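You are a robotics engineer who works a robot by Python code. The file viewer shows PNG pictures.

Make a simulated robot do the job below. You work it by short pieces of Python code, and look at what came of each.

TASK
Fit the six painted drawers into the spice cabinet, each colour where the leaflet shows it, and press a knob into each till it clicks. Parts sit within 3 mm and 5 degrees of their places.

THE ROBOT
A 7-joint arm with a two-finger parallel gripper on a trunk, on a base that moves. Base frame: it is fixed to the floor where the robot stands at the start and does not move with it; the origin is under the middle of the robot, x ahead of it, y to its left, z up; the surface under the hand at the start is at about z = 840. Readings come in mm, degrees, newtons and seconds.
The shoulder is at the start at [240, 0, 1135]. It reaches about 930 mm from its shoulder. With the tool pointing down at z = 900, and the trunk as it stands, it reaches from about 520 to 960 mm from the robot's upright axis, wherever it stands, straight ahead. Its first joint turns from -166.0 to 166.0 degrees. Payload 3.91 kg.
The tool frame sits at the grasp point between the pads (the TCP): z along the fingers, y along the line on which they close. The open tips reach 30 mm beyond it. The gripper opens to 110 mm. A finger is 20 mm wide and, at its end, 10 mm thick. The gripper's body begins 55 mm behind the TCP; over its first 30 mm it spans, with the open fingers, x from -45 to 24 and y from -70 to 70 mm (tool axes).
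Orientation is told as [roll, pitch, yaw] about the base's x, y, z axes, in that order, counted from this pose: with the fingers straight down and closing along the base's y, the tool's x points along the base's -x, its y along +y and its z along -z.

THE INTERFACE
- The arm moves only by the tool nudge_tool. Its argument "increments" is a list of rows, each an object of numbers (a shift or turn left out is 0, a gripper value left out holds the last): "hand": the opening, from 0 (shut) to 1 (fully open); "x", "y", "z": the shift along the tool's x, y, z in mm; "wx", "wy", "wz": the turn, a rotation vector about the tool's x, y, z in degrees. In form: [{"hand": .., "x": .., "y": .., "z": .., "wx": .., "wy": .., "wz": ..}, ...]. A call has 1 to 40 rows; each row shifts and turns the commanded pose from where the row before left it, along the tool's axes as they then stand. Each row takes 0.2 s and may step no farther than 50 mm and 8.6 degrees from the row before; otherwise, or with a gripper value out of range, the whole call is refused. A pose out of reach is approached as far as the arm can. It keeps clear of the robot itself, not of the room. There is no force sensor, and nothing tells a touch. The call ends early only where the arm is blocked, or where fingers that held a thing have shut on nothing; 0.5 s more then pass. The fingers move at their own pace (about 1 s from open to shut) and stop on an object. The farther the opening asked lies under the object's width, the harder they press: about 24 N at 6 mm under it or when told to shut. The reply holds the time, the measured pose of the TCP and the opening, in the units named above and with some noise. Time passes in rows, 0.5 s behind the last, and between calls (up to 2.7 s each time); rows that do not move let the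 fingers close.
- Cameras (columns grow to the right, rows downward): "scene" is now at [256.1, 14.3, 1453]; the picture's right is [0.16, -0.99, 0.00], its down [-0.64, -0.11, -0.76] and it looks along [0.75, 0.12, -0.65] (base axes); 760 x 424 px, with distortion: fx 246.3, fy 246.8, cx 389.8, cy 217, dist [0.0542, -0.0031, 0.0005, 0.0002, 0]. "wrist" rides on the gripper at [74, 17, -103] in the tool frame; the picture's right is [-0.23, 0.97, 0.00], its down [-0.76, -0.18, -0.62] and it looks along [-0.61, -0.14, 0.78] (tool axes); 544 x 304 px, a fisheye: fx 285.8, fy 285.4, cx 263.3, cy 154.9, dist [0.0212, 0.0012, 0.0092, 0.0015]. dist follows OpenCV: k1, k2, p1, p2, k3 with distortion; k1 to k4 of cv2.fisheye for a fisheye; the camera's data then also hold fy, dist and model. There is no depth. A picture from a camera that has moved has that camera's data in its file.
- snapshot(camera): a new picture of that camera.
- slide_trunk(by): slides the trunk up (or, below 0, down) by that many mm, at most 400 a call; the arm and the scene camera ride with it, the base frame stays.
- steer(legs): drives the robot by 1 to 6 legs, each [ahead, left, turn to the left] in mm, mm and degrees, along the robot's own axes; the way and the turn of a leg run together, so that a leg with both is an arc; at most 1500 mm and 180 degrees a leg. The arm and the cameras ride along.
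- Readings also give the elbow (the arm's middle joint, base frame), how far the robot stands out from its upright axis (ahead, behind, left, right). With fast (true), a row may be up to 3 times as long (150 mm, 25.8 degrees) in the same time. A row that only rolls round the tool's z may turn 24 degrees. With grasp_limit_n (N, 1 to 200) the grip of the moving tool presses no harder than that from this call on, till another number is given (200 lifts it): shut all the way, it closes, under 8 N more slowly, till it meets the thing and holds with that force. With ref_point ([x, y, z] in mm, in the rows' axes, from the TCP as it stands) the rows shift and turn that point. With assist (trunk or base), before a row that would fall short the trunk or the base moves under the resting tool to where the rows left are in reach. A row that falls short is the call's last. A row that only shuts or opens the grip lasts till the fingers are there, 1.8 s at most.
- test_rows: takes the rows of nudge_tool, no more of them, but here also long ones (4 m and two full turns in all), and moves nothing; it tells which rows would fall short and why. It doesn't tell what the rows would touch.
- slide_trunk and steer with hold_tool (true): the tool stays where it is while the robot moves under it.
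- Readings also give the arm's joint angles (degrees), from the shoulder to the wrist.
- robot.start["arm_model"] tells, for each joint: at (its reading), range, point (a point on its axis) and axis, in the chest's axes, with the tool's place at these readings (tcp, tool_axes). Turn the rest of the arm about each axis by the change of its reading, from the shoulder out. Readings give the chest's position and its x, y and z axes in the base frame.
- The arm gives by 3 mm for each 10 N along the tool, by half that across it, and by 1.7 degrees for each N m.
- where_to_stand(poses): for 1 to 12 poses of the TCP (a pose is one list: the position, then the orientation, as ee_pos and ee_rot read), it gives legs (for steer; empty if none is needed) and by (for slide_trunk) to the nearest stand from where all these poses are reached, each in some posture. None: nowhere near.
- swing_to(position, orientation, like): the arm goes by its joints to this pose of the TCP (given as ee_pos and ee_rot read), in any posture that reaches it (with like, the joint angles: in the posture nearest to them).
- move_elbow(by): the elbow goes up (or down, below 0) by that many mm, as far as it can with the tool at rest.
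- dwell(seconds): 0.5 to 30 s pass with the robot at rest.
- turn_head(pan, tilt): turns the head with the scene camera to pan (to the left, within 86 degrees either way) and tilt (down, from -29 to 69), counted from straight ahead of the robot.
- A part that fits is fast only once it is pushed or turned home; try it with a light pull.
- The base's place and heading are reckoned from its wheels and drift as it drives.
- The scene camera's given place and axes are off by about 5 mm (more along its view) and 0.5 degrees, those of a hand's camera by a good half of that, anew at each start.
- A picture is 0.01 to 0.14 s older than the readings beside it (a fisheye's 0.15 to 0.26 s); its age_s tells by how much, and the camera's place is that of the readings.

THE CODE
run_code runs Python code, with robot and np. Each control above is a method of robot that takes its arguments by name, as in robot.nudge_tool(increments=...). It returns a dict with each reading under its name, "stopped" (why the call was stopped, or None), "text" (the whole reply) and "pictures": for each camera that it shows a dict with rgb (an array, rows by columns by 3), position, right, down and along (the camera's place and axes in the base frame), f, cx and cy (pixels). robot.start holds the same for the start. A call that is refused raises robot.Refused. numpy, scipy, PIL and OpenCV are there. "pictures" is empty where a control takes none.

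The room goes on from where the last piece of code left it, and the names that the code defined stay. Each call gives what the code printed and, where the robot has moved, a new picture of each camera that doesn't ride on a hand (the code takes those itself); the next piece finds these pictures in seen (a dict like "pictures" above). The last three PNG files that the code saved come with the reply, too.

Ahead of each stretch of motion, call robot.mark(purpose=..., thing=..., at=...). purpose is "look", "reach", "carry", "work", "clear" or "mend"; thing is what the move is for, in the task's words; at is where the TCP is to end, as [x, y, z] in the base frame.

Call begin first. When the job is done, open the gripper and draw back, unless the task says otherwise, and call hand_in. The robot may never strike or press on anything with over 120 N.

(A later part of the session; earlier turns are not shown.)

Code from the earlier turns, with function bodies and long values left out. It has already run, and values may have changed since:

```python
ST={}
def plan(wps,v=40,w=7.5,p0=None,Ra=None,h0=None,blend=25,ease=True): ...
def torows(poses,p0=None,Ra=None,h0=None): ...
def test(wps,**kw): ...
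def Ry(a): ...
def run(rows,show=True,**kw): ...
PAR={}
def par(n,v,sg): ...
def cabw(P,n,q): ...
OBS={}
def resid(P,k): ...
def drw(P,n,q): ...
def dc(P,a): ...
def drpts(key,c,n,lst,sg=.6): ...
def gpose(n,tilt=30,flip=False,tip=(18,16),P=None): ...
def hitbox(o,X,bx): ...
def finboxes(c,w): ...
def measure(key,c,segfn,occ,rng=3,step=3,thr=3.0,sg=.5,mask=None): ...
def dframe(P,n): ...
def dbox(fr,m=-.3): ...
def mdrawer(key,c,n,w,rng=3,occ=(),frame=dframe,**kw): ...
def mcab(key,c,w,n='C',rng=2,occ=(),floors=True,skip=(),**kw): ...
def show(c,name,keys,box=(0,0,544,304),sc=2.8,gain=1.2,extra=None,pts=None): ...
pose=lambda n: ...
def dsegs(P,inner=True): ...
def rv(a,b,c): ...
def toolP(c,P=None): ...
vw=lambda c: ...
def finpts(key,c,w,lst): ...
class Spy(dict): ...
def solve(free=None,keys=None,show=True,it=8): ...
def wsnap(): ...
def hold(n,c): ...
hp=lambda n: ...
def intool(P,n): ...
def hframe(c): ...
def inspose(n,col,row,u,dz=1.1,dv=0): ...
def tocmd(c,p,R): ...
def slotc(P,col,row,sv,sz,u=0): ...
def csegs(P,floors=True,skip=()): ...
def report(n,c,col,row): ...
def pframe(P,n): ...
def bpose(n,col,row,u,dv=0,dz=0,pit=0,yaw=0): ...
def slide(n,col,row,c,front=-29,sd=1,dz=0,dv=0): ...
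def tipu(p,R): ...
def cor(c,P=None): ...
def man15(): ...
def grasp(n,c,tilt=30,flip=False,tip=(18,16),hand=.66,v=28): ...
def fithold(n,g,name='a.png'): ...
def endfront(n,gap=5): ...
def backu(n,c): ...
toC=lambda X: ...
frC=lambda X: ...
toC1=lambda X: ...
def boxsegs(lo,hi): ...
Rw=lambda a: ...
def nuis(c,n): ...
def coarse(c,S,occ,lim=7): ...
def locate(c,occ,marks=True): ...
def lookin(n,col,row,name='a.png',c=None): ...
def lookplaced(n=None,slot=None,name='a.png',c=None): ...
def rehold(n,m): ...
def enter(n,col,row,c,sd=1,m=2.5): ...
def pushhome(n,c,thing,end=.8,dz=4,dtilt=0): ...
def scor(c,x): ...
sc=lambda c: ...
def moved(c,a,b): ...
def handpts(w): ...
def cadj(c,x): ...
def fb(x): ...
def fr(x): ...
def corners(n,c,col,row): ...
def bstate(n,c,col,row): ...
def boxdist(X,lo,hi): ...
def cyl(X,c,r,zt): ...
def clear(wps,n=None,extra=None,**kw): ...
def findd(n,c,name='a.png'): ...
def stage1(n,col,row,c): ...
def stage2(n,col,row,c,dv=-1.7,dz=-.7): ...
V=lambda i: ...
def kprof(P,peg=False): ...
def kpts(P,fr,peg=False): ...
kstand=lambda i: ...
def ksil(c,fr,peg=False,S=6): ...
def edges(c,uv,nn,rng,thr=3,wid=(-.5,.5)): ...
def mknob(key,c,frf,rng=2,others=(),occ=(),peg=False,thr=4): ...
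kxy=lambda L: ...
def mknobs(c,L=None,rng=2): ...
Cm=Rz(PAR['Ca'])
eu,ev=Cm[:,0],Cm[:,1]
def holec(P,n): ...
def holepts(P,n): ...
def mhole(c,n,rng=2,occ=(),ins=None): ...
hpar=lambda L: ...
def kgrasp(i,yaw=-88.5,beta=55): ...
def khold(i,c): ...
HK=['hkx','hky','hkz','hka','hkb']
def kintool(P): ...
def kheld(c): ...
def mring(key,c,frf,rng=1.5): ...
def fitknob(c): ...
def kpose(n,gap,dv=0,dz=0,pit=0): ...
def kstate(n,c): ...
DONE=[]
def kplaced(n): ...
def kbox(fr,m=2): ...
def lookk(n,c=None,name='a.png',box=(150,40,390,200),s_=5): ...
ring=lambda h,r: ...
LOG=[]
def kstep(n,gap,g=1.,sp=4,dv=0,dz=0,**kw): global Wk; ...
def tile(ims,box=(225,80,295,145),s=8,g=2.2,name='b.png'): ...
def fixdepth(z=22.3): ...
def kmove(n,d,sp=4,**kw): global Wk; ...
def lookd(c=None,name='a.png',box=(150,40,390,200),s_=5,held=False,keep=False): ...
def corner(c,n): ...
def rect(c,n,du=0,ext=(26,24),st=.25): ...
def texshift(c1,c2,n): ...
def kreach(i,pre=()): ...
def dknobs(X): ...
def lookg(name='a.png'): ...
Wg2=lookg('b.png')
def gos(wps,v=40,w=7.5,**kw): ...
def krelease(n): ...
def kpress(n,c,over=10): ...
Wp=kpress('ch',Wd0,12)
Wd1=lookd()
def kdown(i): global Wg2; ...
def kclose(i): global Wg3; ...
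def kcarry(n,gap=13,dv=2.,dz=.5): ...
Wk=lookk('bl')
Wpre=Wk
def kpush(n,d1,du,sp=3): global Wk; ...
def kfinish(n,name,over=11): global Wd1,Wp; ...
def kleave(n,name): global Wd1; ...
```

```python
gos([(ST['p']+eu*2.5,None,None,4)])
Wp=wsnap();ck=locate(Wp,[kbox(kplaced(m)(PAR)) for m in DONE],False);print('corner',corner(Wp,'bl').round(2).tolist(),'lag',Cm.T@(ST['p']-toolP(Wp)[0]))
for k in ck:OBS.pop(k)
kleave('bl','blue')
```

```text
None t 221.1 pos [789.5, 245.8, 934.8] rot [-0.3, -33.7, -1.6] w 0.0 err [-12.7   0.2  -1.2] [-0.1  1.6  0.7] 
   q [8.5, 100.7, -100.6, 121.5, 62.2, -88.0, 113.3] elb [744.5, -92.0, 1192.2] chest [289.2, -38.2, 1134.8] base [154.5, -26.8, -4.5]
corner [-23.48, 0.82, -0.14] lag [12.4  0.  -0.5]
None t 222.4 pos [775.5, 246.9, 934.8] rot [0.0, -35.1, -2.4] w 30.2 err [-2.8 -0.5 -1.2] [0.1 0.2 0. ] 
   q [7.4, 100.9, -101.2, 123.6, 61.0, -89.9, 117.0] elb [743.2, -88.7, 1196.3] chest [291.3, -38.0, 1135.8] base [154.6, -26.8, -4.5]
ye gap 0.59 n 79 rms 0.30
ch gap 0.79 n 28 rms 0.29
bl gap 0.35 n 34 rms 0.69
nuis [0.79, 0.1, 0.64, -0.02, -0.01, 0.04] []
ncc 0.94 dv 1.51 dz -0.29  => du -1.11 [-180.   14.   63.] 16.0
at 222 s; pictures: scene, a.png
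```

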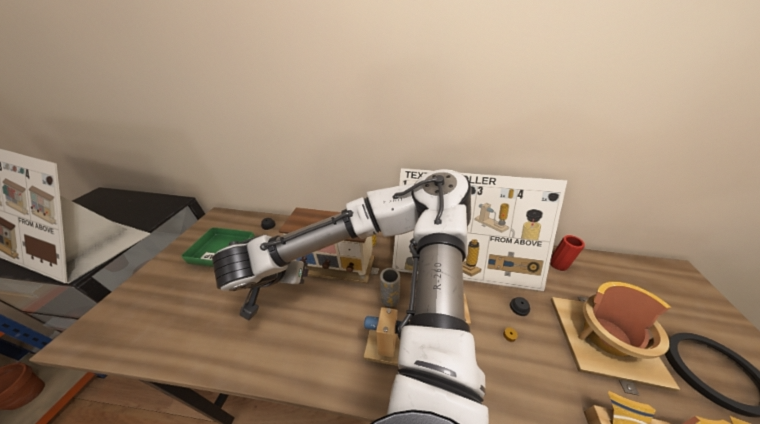

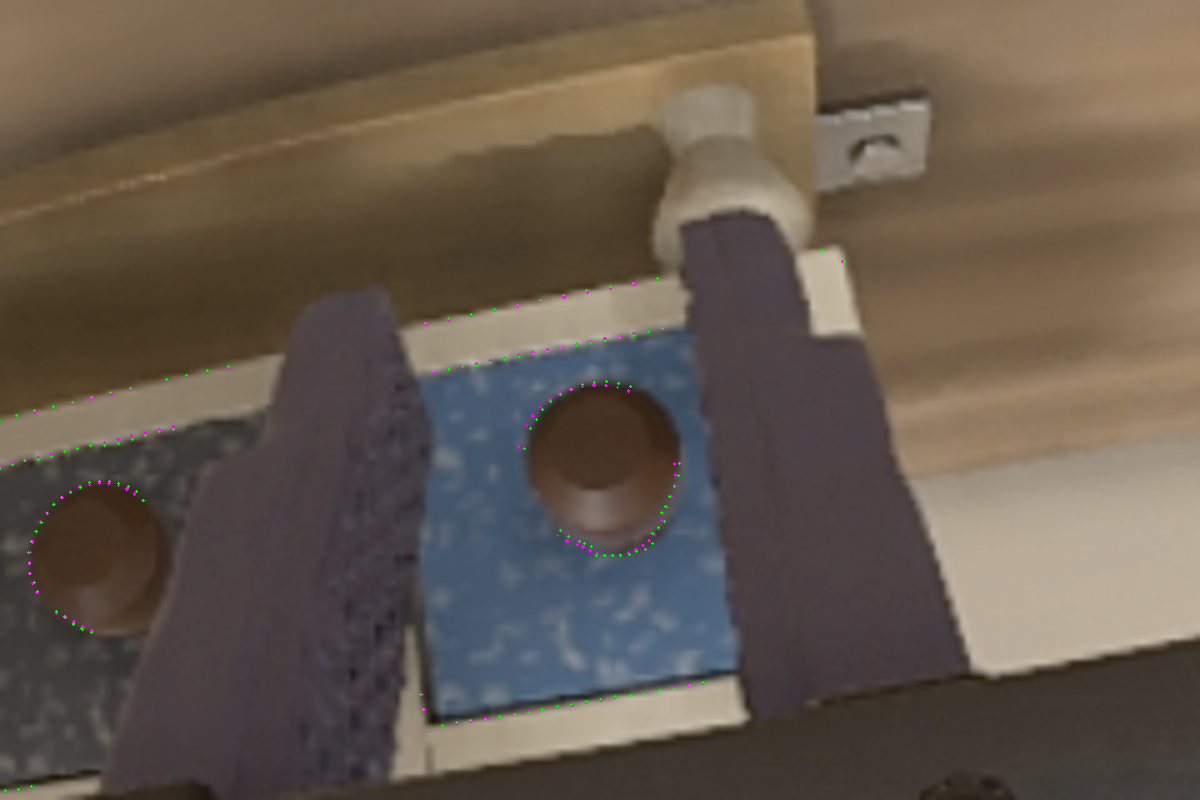

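```python
PAR['pblv']+=1.3
wp=kreach(4,[(ST['p']-eu*14+[0,-14,28],None,None,32)]);clear(wp);test(wp)
robot.mark(purpose='reach',thing='knob',at=kgrasp(4)[0].round().tolist())
gos(wp,v=44,w=8)
Wg=lookg()
```

```text
{'cab': (37, '0/52'), 'sleeve': (66, '30/52'), 'rod': (67, '38/52'), 'post': (47, '29/52'), 'table': (55, '51/52'), 'leaf2': (52, '51/52'), 'pot': (67, '51/52'), 'handle': (64, '40/52'), 'cap': (84, '51/52'), 'knobs': (16, '0/52')} cab [37, 46, 45, 44, 44, 44, 44, 43, 52, 72, 92, 116, 142, 164, 177, 192, 209, 201]
21 rows
None t 226.9 pos [782.5, -168.5, 918.3] rot [-0.2, 55.1, -88.8] w 30.2 err [-1.2 -1.9 -2.3] [ 0.1  0.1 -0.1] 
   q [84.2, 61.9, -82.0, 103.8, 118.1, -90.9, 105.9] elb [429.9, -366.9, 967.6] chest [290.6, -39.7, 1134.4] base [154.6, -26.8, -4.5]
nuis [1.67, 2.37, 0.05, -0.03, -0.11, 0.42] {'K0W99': (64, 0.32), 'K3W99': (64, 0.37), 'K4W99': (49, 0.44)}
at 227 s; pictures: scene, a.png
```

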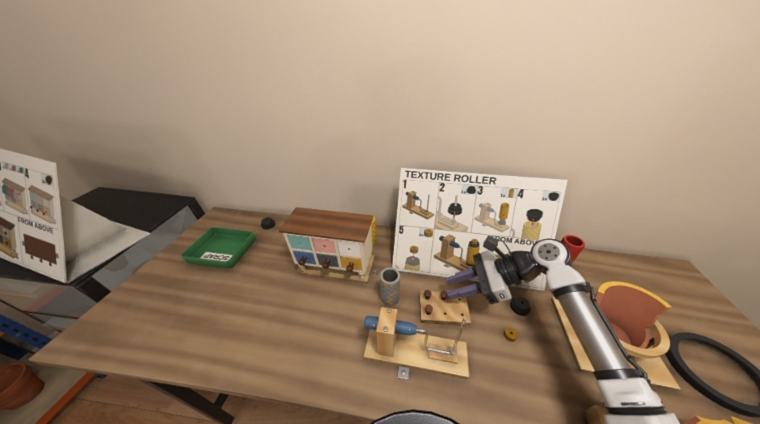

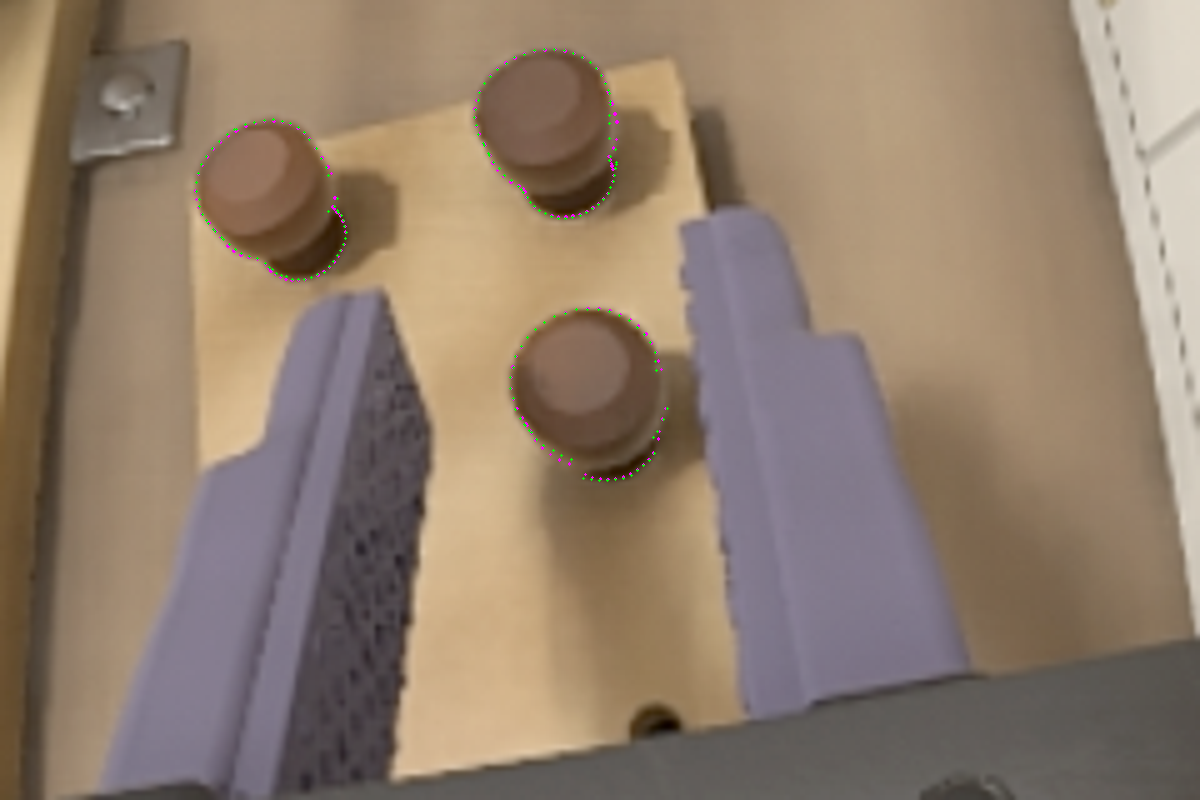

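```python
def kdown(i):
    global Wg2
    p,R=tocmd(Wg,*kgrasp(i));p=p+[-.2,0,.3]
    gos([(p+[0,-1,8],R,.235,20),(p,R,None,8)])
    Wg2=lookg('b.png');khold(i,Wg2);e=toolP(Wg2)[0]-kgrasp(i)[0];print([round(float(PAR[k]),2) for k in HK], e);return e
e=kdown(4)
if abs(e[0])<1.3 and np.linalg.norm(e)<3:
    kclose(4);wp=kcarry('wh',14);clear(wp,extra=kpts(PAR,kintool(PAR),True));test(wp)
```

```text
None t 228.2 pos [781.1, -156.5, 887.1] rot [-0.2, 55.1, -88.8] w 26.7 err [-1.9 -1.8 -1.5] [0.1 0.1 0.2] 
   q [84.8, 59.0, -84.9, 103.9, 114.7, -89.5, 104.4] elb [431.3, -356.1, 953.6] chest [290.6, -39.7, 1134.4] base [154.6, -26.8, -4.5]
nuis [1.76, 1.23, -0.26, 0.05, -0.1, 0.4] {'K0W100': (70, 0.36), 'K3W100': (63, 0.26), 'K4W100': (44, 0.35)}
[-0.21, 0.0, 22.88, 0.0, 0.0] [-0.3 -0.6  0.6]
None t 229.2 pos [781.1, -156.3, 887.4] rot [-0.2, 54.6, -88.7] w 17.8 err [-1.9 -1.6 -1.2] [-0.4  0.1  0.3] 
   q [84.7, 59.2, -84.9, 104.1, 114.4, -89.5, 104.6] elb [432.0, -355.0, 952.5] chest [290.6, -39.7, 1134.4] base [154.6, -26.8, -4.5]
held [0.14, 0.09, 22.18, 0.16, 0.46] [0.27, 0.36]
nuis [2.55, 0.85, 0.03, 0.04, -0.17, 0.23] {'K0W102': (71, 0.31), 'K3W102': (65, 0.36)}
[-0.2  0.5 22.9]
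{'cab': (5, '46/47'), 'sleeve': (52, '22/47'), 'rod': (54, '9/47'), 'post': (54, '20/47'), 'table': (14, '0/47'), 'leaf2': (39, '0/47'), 'pot': (64, '0/47'), 'handle': (65, '12/47'), 'cap': (69, '0/47'), 'knobs': (38, '46/47')} cab [191, 193, 183, 173, 163, 142, 116, 95, 84, 69, 52, 42, 35, 34, 31, 9]
23 rows
at 229 s; pictures: scene, a.png, b.png
```

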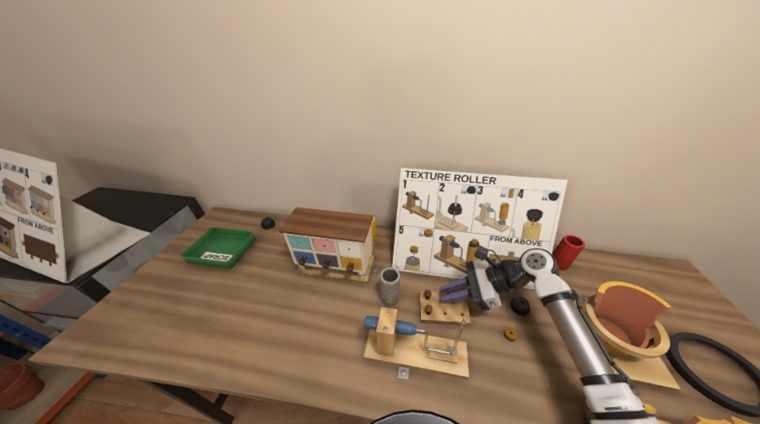

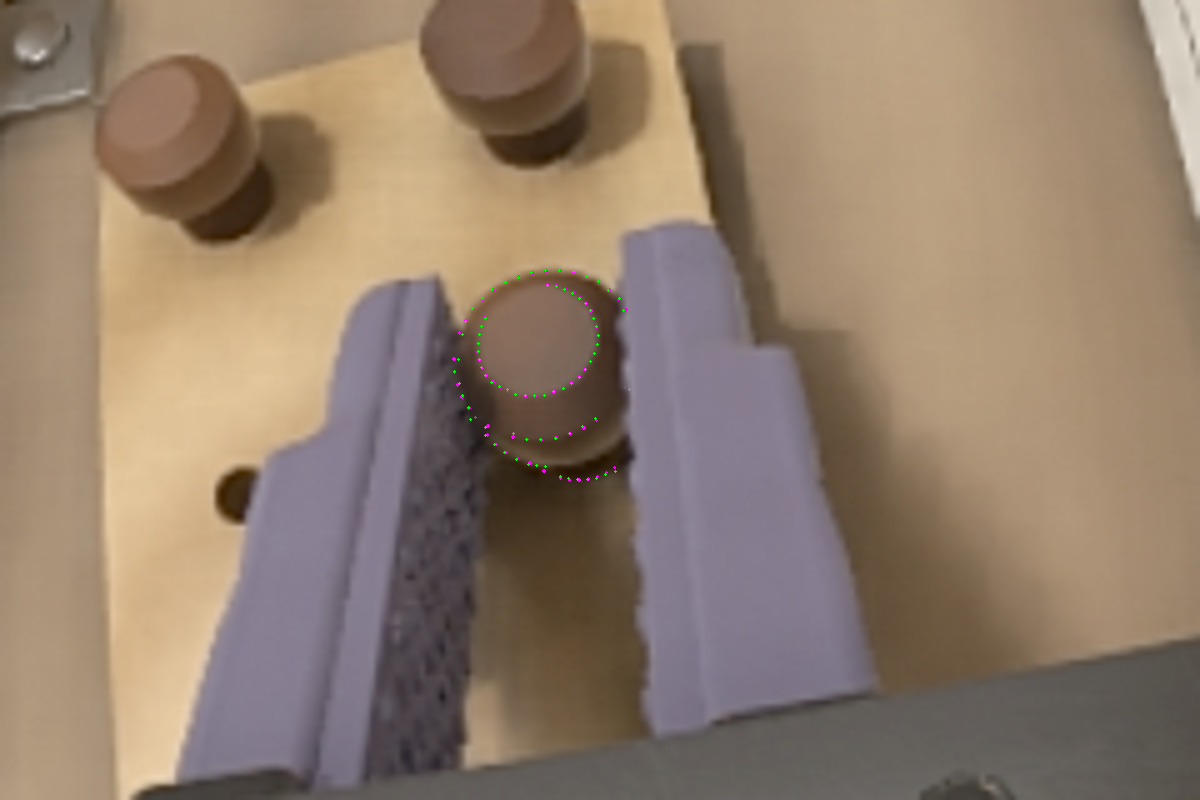

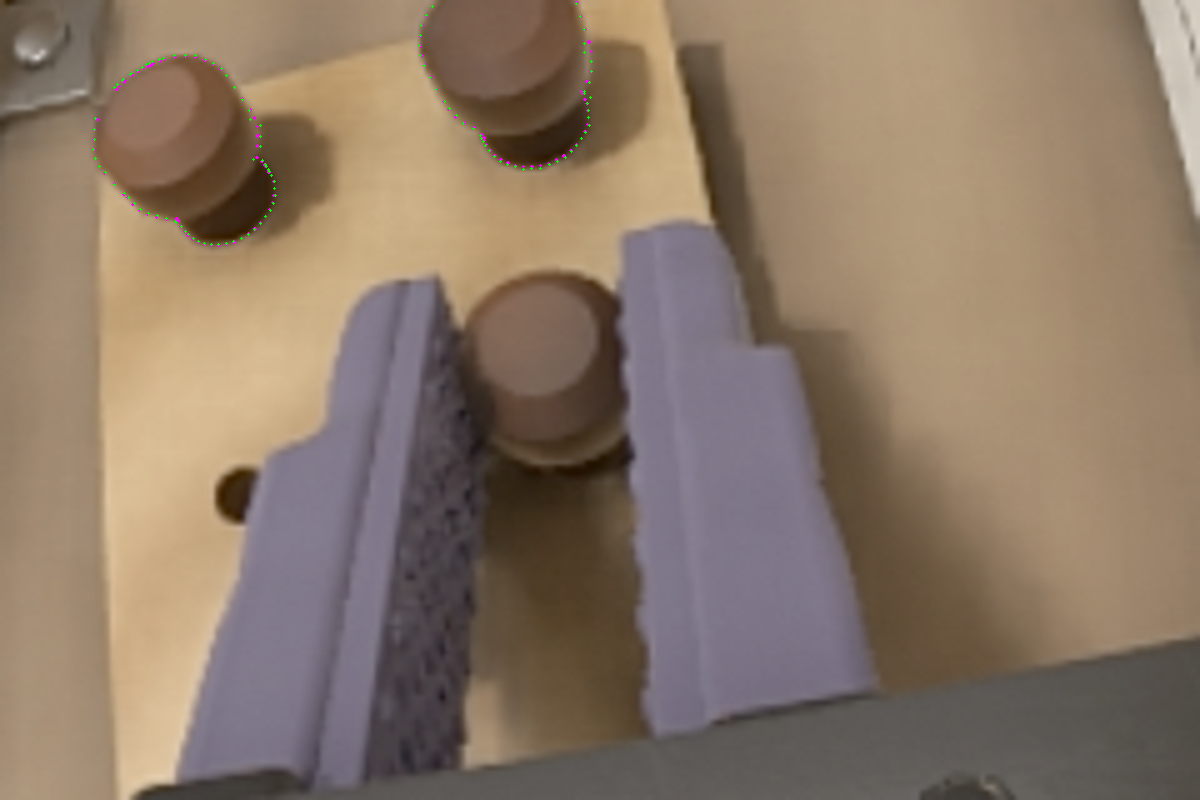

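```python
par('hkz',22.9,.05);par('hkx',-.25,2);par('hka',0,1);PAR['hkx']=-.25
wp=kcarry('wh',14)
robot.mark(purpose='carry',thing='knob for the white drawer',at=kpose('wh',0)[0].round().tolist())
gos(wp,v=44,w=8)
Wk=lookk('wh');print('lag',Cm.T@(ST['p']-toolP(Wk)[0]))
show(Wk,'c.png',[],(245,115,295,155),16,gain=1.5,pts=holepts(PAR,'wh'))
_=lookd(Wk,'b.png',(170,0,480,160),4,held=True)
```

```text
None t 234.1 pos [782.0, 117.2, 992.6] rot [-0.3, -35.4, -4.2] w 17.8 err [-2.3  0.7 -1.4] [-0.2 -0.   0. ] 
   q [32.5, 102.2, -89.8, 137.9, 64.4, -91.3, 107.0] elb [692.8, -229.5, 1212.7] chest [291.7, -38.5, 1134.5] base [154.6, -26.8, -4.5]
held [-0.22, -0.0, 22.9, -0.37, 0.48] [0.28, 0.4]
nuis [0.89, 0.21, 0.35, 0.09, 0.05, 0.02] ['HpkW103', 'HteW103']
gap 15.02  tip v,z 1.41 -0.23  flange v,z 1.47 -0.22  yaw,pitch -0.4 -0.0
lag [1.  0.3 0.7]
ye gap 0.56 n 73 rms 0.38
ch gap 0.31 n 71 rms 0.46
bl gap -0.23 n 66 rms 0.47
nuis [0.89, 0.21, 0.35, 0.09, 0.05, 0.02] ['HpkW103', 'HteW103']
at 234 s; pictures: scene, a.png, c.png, b.png
```

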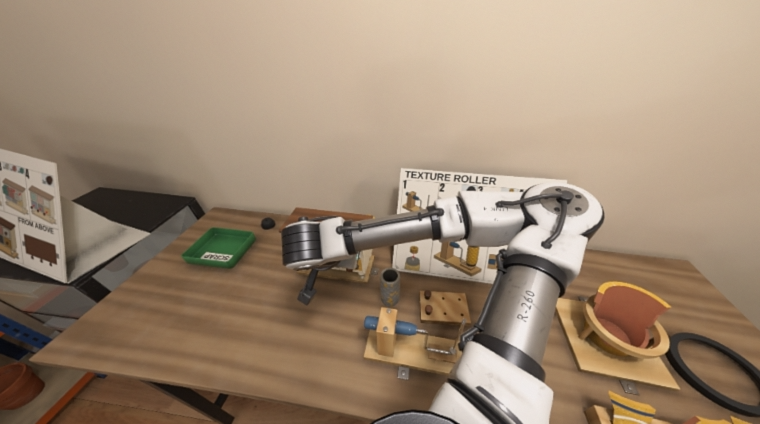

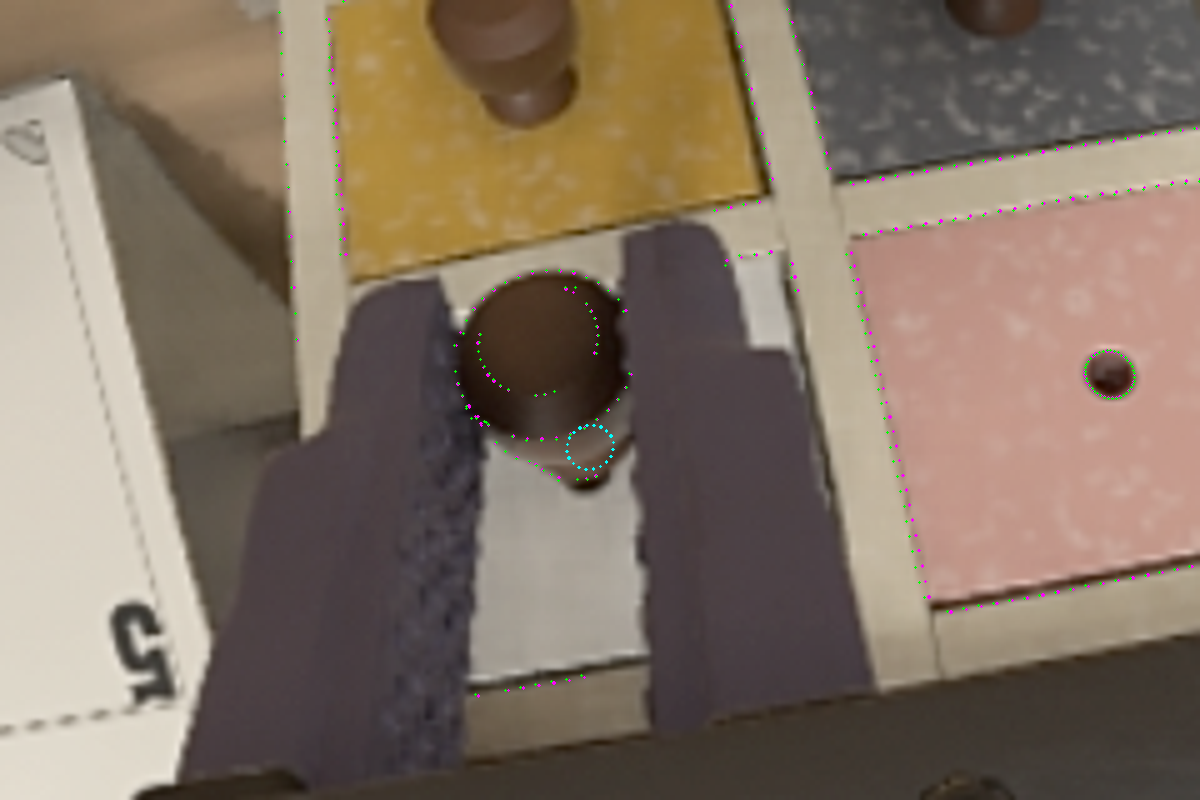

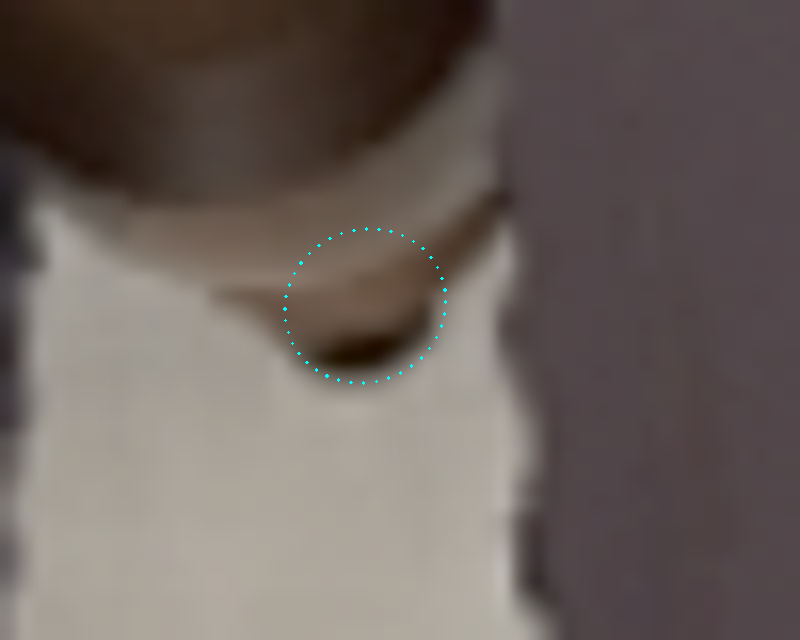

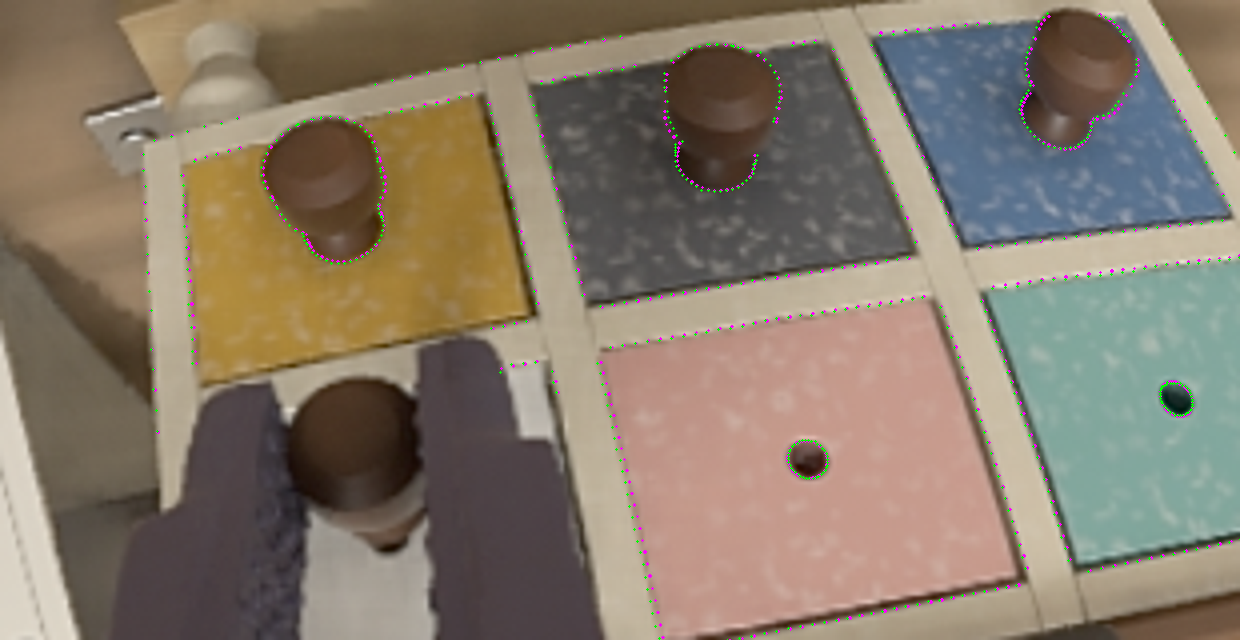

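```python
PAR['pwhv']-=.25
kmove('wh',[5.5,-1.6,.1],sp=4)
```

```text
None t 235.2 pos [788.0, 113.8, 992.3] rot [-0.4, -35.4, -4.5] w 17.8 err [-1.7 -0.7 -1.8] [-0.3 -0.  -0.4] 
   q [33.1, 102.0, -90.0, 137.4, 64.0, -90.8, 106.0] elb [692.0, -234.7, 1208.6] chest [291.7, -38.5, 1134.5] base [154.6, -26.8, -4.5]
held [-0.24, -0.01, 22.9, -0.19, 0.48] [0.3, 0.44]
nuis [0.44, -0.53, -0.55, 0.17, 0.03, 0.05] ['HpkW104', 'HteW104']
gap 9.27  tip v,z -0.98 -1.64  flange v,z -0.92 -1.64  yaw,pitch -0.4 -0.1
cmd [ 5.5 -1.6  0.1] read [ 6.2 -2.9 -0.3] seen [ 5.8 -2.6 -1.4] lag [0.8 1.2 2.2]
at 235 s; pictures: scene, a.png, b.png
```

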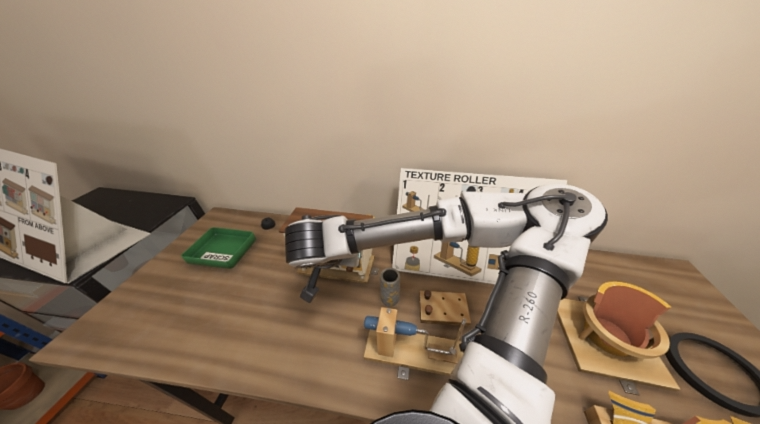

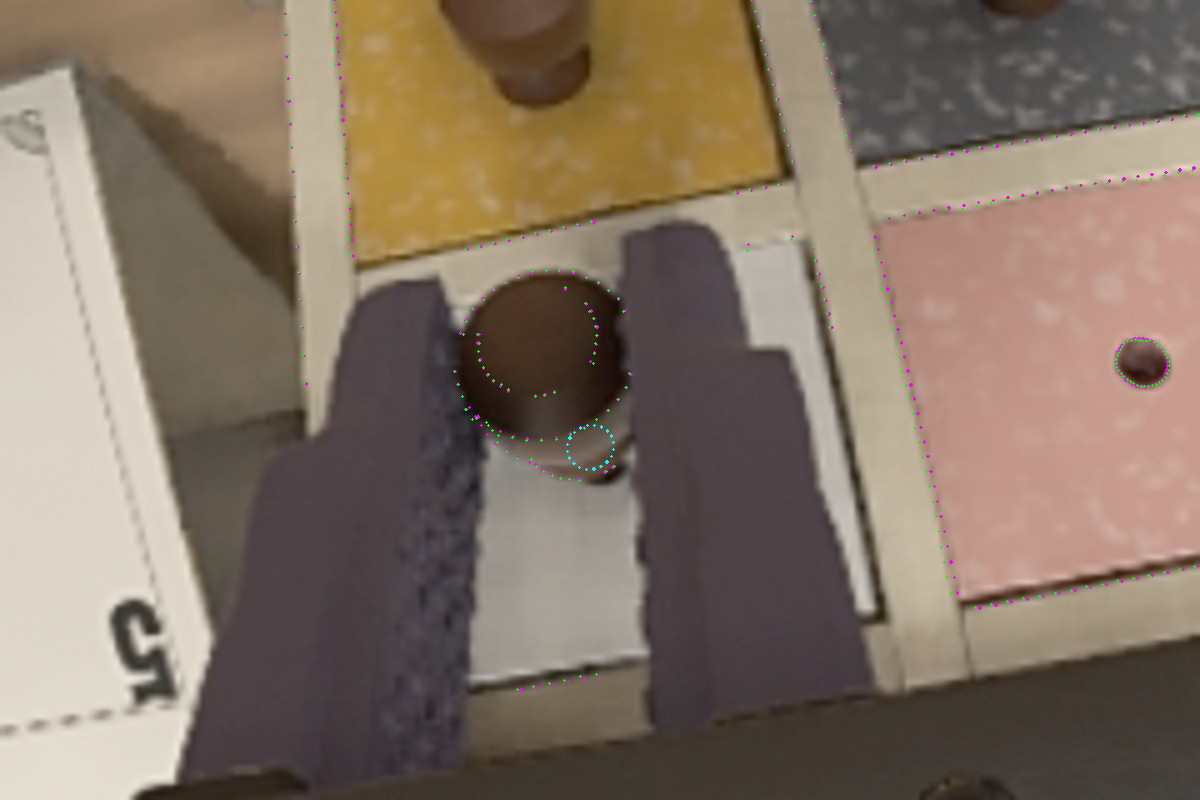

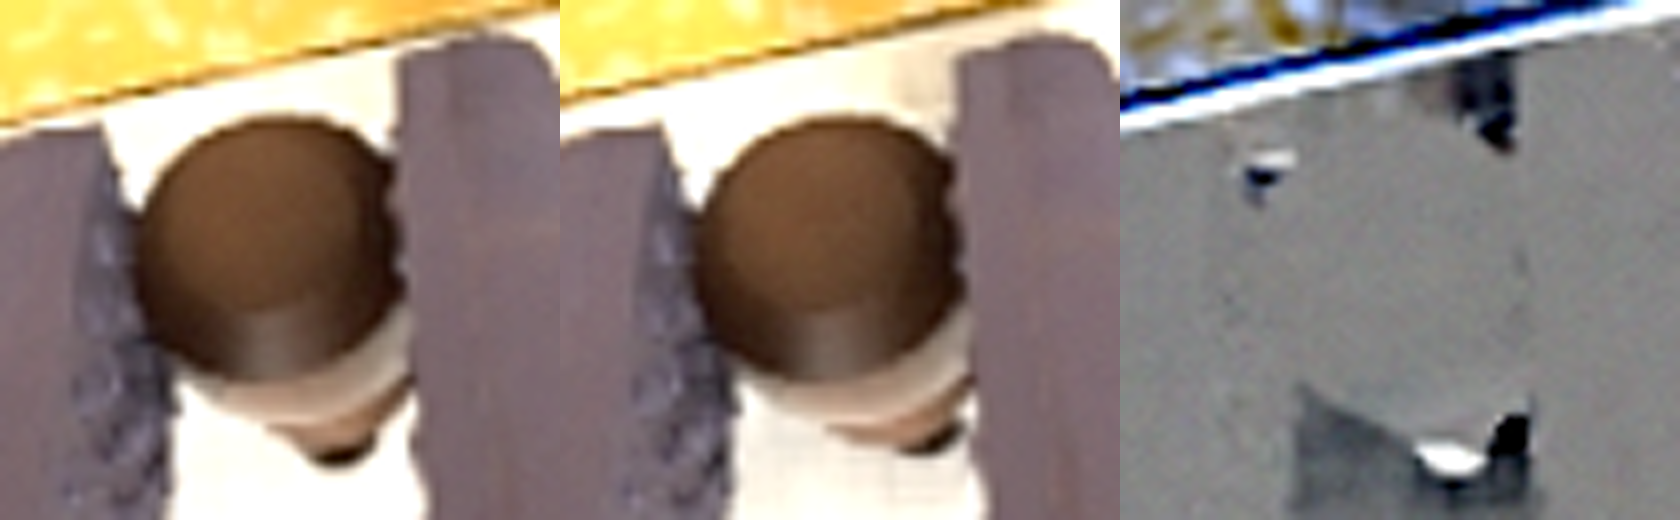

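```python
kmove('wh',[0,.9,1.3],sp=4)
```

```text
None t 236.1 pos [787.7, 114.6, 994.4] rot [-0.2, -35.3, -4.4] w 17.8 err [-2.1 -0.8 -1. ] [-0.2  0.1 -0.1] 
   q [33.0, 102.1, -89.6, 137.3, 64.4, -90.9, 105.9] elb [692.0, -233.9, 1211.8] chest [291.8, -38.4, 1134.5] base [154.6, -26.8, -4.5]
held [-0.22, -0.02, 22.89, 0.55, -2.85] [0.37, 0.31]
nuis [0.52, -0.48, -1.04, 0.16, 0.01, 0.05] ['HpkW105', 'HteW105']
gap 9.58  tip v,z -0.24 1.34  flange v,z -0.30 0.90  yaw,pitch 0.5 3.2
cmd [0.  0.9 1.3] read [-0.4  0.8  2.1] seen [-0.2  0.3  1.6] lag [1.  1.8 1.9]
at 236 s; pictures: scene, a.png, b.png
```

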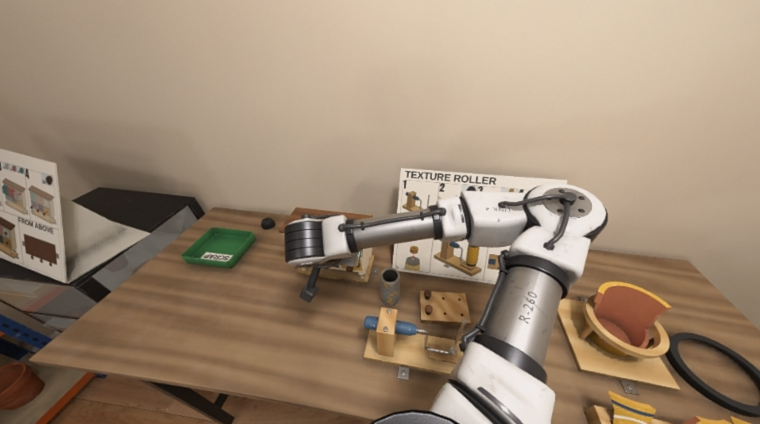

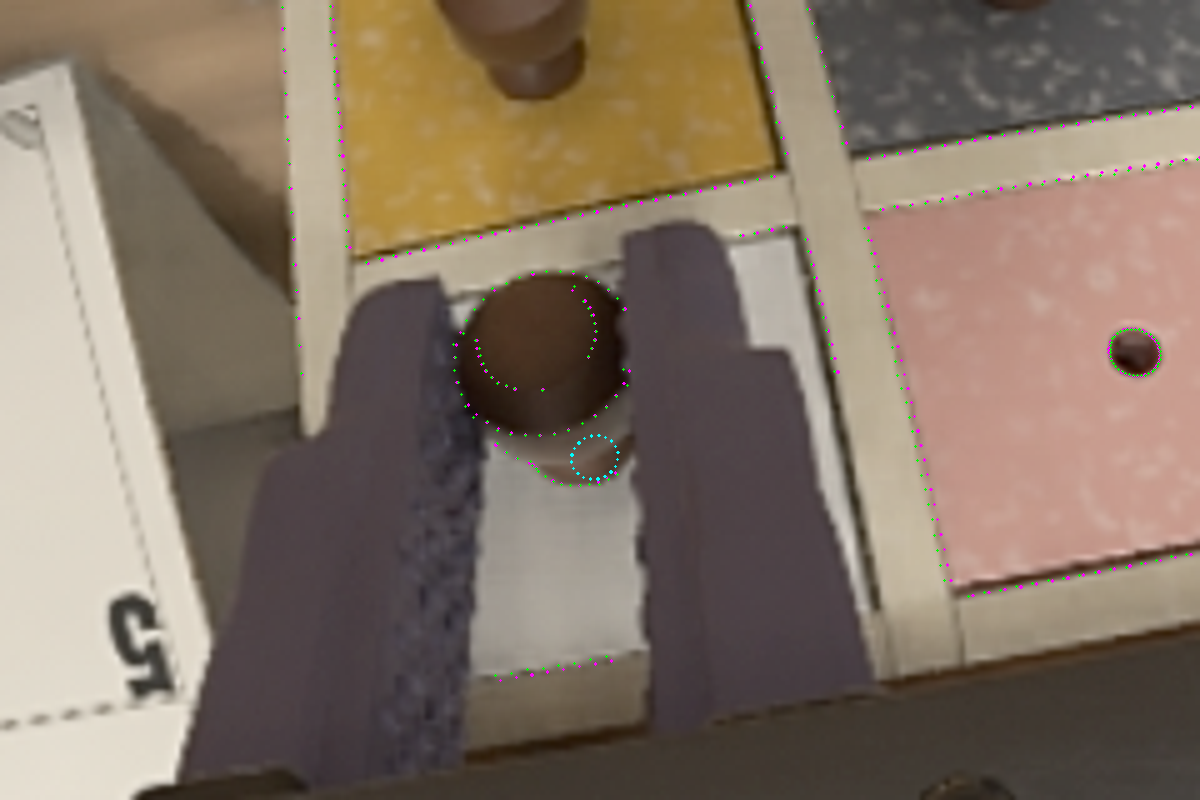

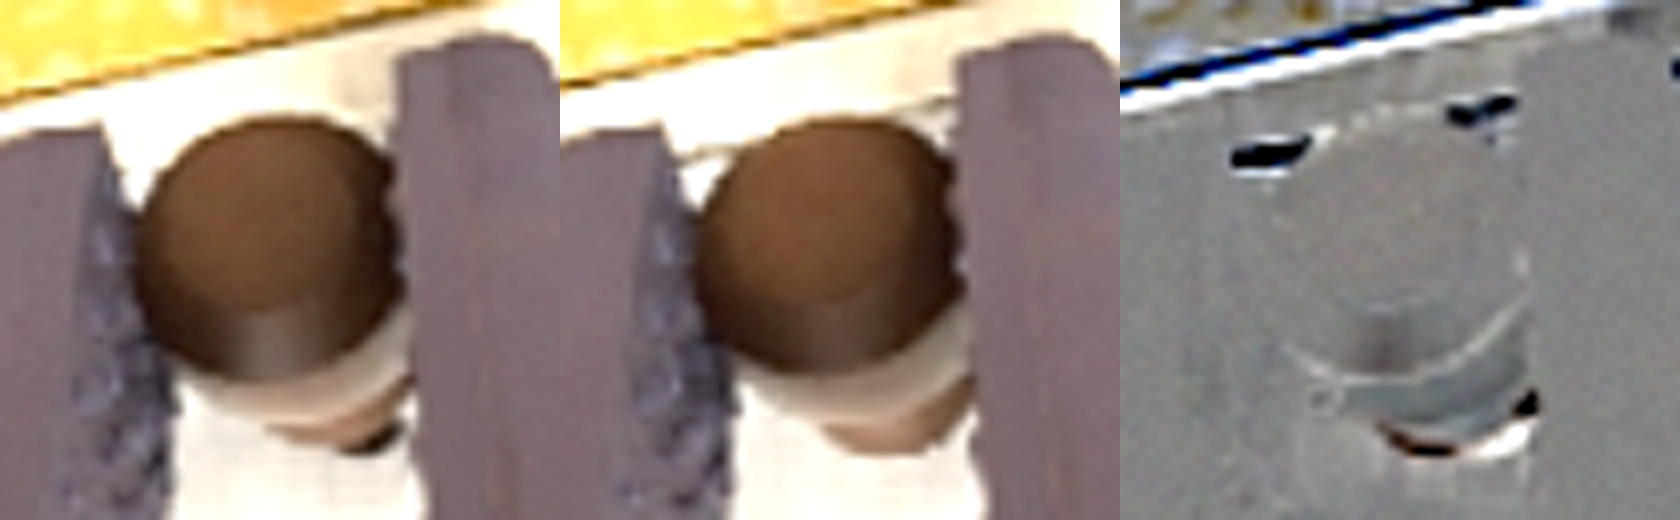

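```python
Wpre=LOG[-2][2]
robot.mark(purpose='work',thing='knob of the white drawer',at=(ST['p']+eu*9.5).round().tolist())
kmove('wh',[5.5,.1,0],sp=2.5)
```

```text
None t 237.4 pos [790.7, 114.1, 993.9] rot [-0.5, -34.8, -4.3] w 17.8 err [-4.6 -0.9 -1.5] [-0.4  0.6 -0.2] 
   q [33.0, 102.7, -89.8, 136.6, 65.1, -90.2, 105.4] elb [693.2, -234.0, 1213.3] chest [290.6, -38.2, 1134.6] base [154.5, -26.8, -4.5]
held [-0.23, 0.01, 22.9, 0.42, -2.65] [0.5, 0.42]
nuis [0.7, -0.03, 0.47, 0.14, 0.03, 0.05] ['HpkW106', 'HteW106']
gap 6.72  tip v,z 0.12 1.42  flange v,z 0.08 1.06  yaw,pitch 0.3 2.6
cmd [5.5 0.1 0. ] read [ 3.  -0.3 -0.5] seen [3.  0.5 0.4] lag [3.5 1.4 1.4]
at 237 s; pictures: scene, a.png, b.png
```

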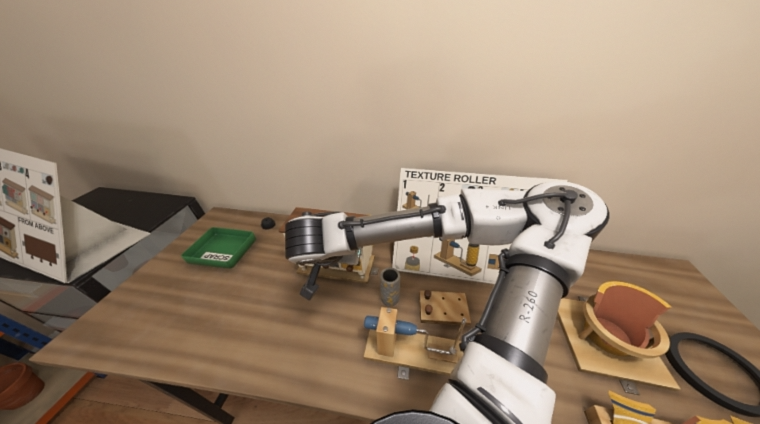

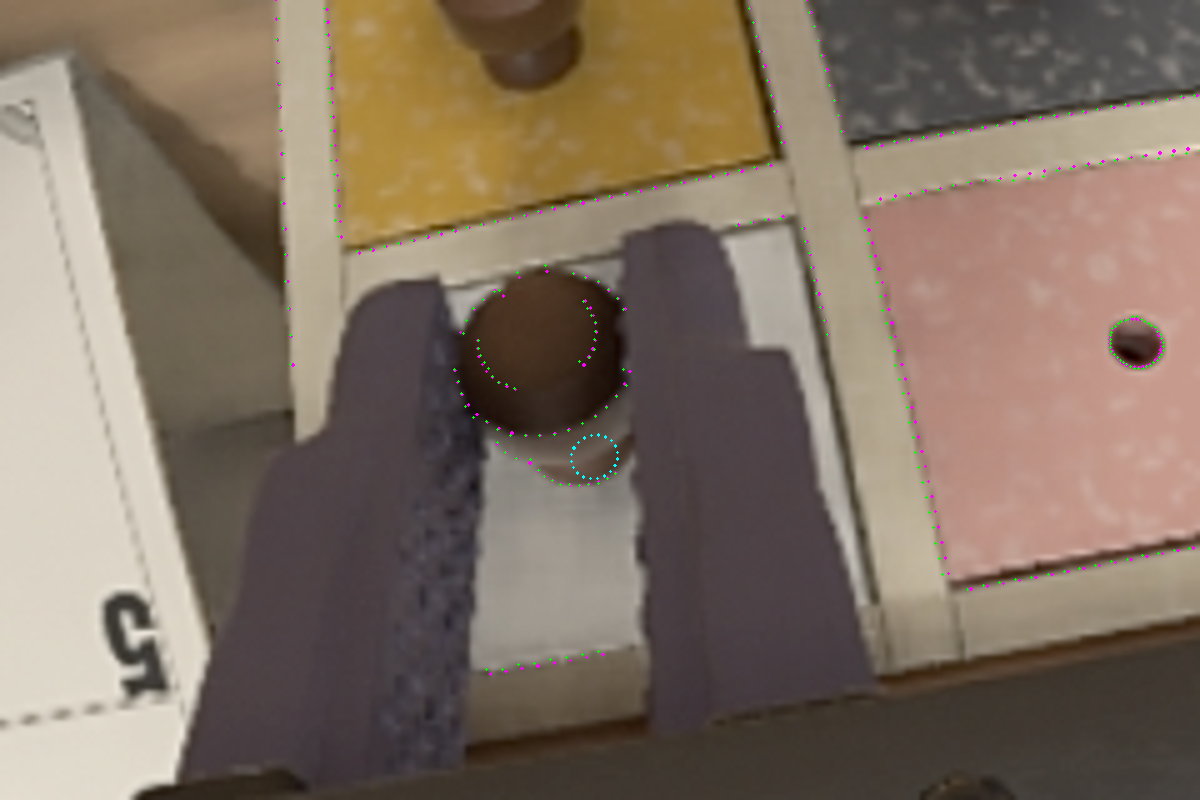

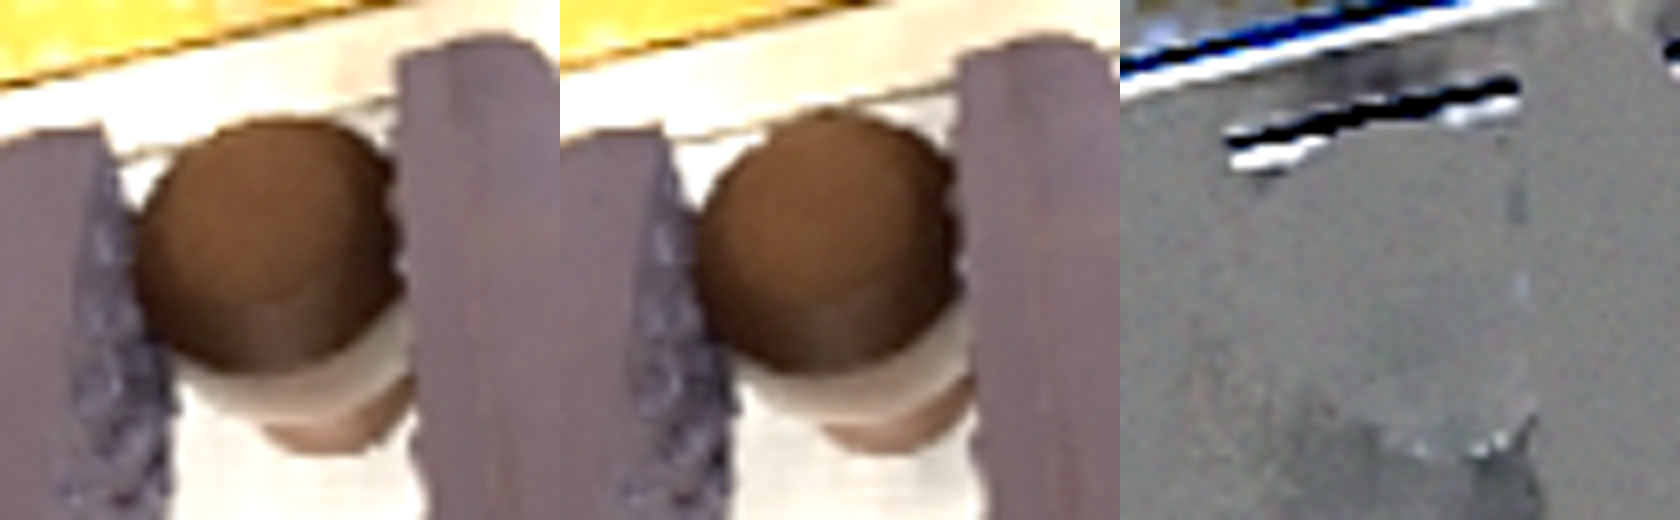

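```python
t=np.array([PAR['hkx'],0,PAR['hkz']]);R2=Cm@Ry(1.8)@Cm.T@ST['R'];p2=ST['p']+ST['R']@t-R2@t
print((Cm.T@R2@-kintool(PAR)[1][:,2]),(Cm.T@ST['R']@-kintool(PAR)[1][:,2])*57.3,(Cm.T@R2@-kintool(PAR)[1][:,2])*57.3)
gos([(p2+eu*3,R2,None,2.5),(p2+eu*8.5,R2,None,3)],w=1.5);Wk=lookk('wh');print('lag',Cm.T@(ST['p']-toolP(Wk)[0]))
```

```text
[1. 0. 0.] [57.2  0.4  3.1] [57.3  0.4  1.3]
None t 238.9 pos [796.5, 113.3, 994.4] rot [-0.4, -32.7, -4.2] w 17.8 err [-7.8 -1.  -1.4] [-0.3  0.9 -0. ] 
   q [33.5, 102.1, -89.1, 134.6, 67.2, -89.2, 102.7] elb [691.1, -237.2, 1207.9] chest [290.5, -38.7, 1134.1] base [154.5, -26.8, -4.5]
held [-0.14, -0.04, 22.9, -0.2, -1.82] [0.3, 0.37]
nuis [1.7, 0.74, 0.37, 0.17, -0.04, 0.05] ['HpkW107', 'HteW107']
gap 0.62  tip v,z 0.27 0.48  flange v,z 0.30 0.52  yaw,pitch -0.2 -0.3
lag [5.8 1.1 1.1]
at 239 s; pictures: scene, a.png
```

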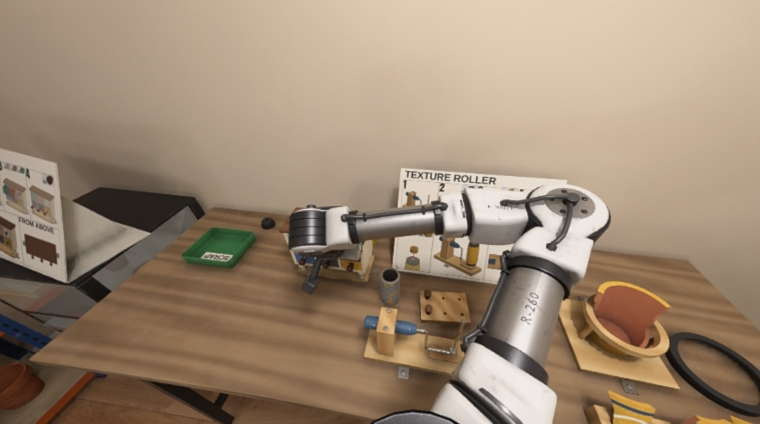

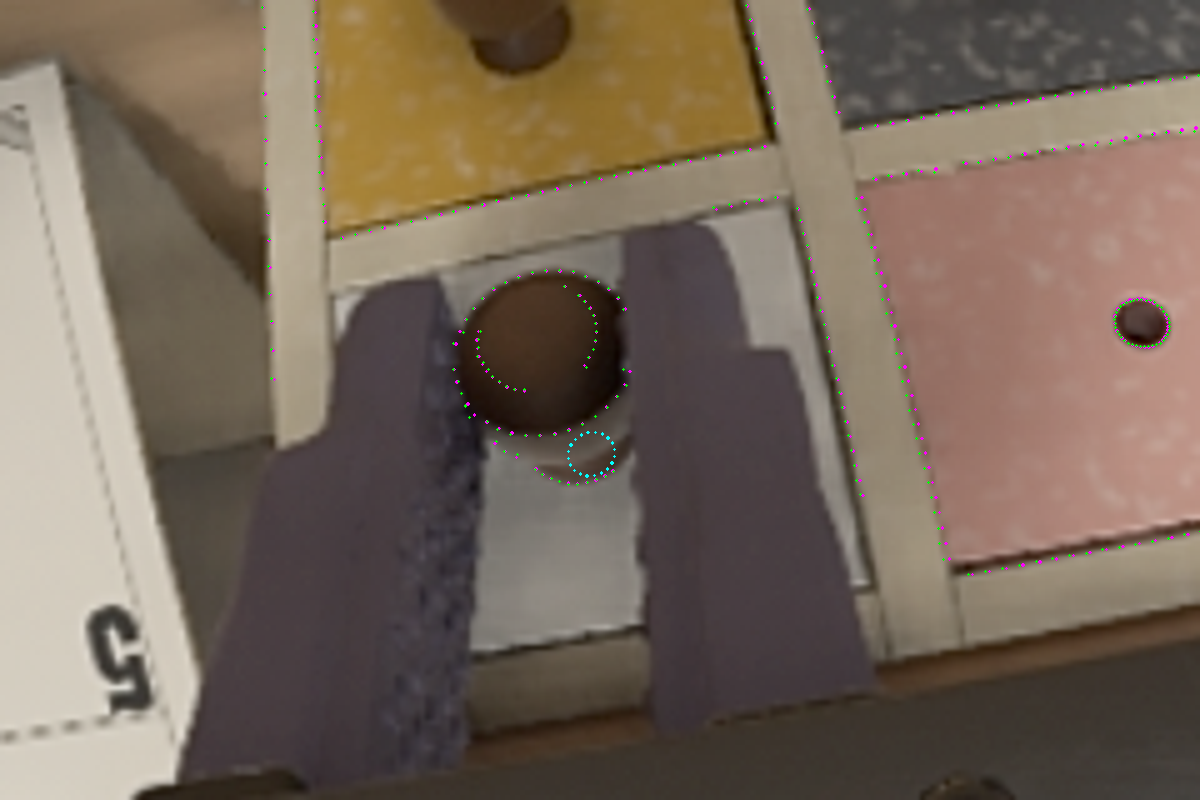

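```python
kmove('wh',[-10,0,-.3],sp=7)
```

```text
None t 240.0 pos [793.3, 114.8, 995.1] rot [-0.2, -33.5, -4.5] w 17.8 err [-1.1 -0.3 -0.4] [-0.2  0.1 -0.2] 
   q [33.2, 102.0, -89.0, 135.6, 66.4, -90.0, 104.0] elb [692.8, -233.6, 1208.0] chest [291.8, -39.1, 1135.3] base [154.6, -26.8, -4.5]
held [-0.14, -0.04, 22.89, -0.31, -1.95] [0.3, 0.37]
nuis [1.54, -0.34, -0.25, 0.12, 0.03, 0.07] ['HpkW108', 'HteW108']
gap 4.29  tip v,z 0.44 0.90  flange v,z 0.50 0.83  yaw,pitch -0.4 0.5
cmd [-10.    0.   -0.3] read [-3.3  1.2  0.7] seen [-3.9  0.2 -0.1] lag [-0.3  0.9  0.8]
at 240 s; pictures: scene, a.png, b.png
```

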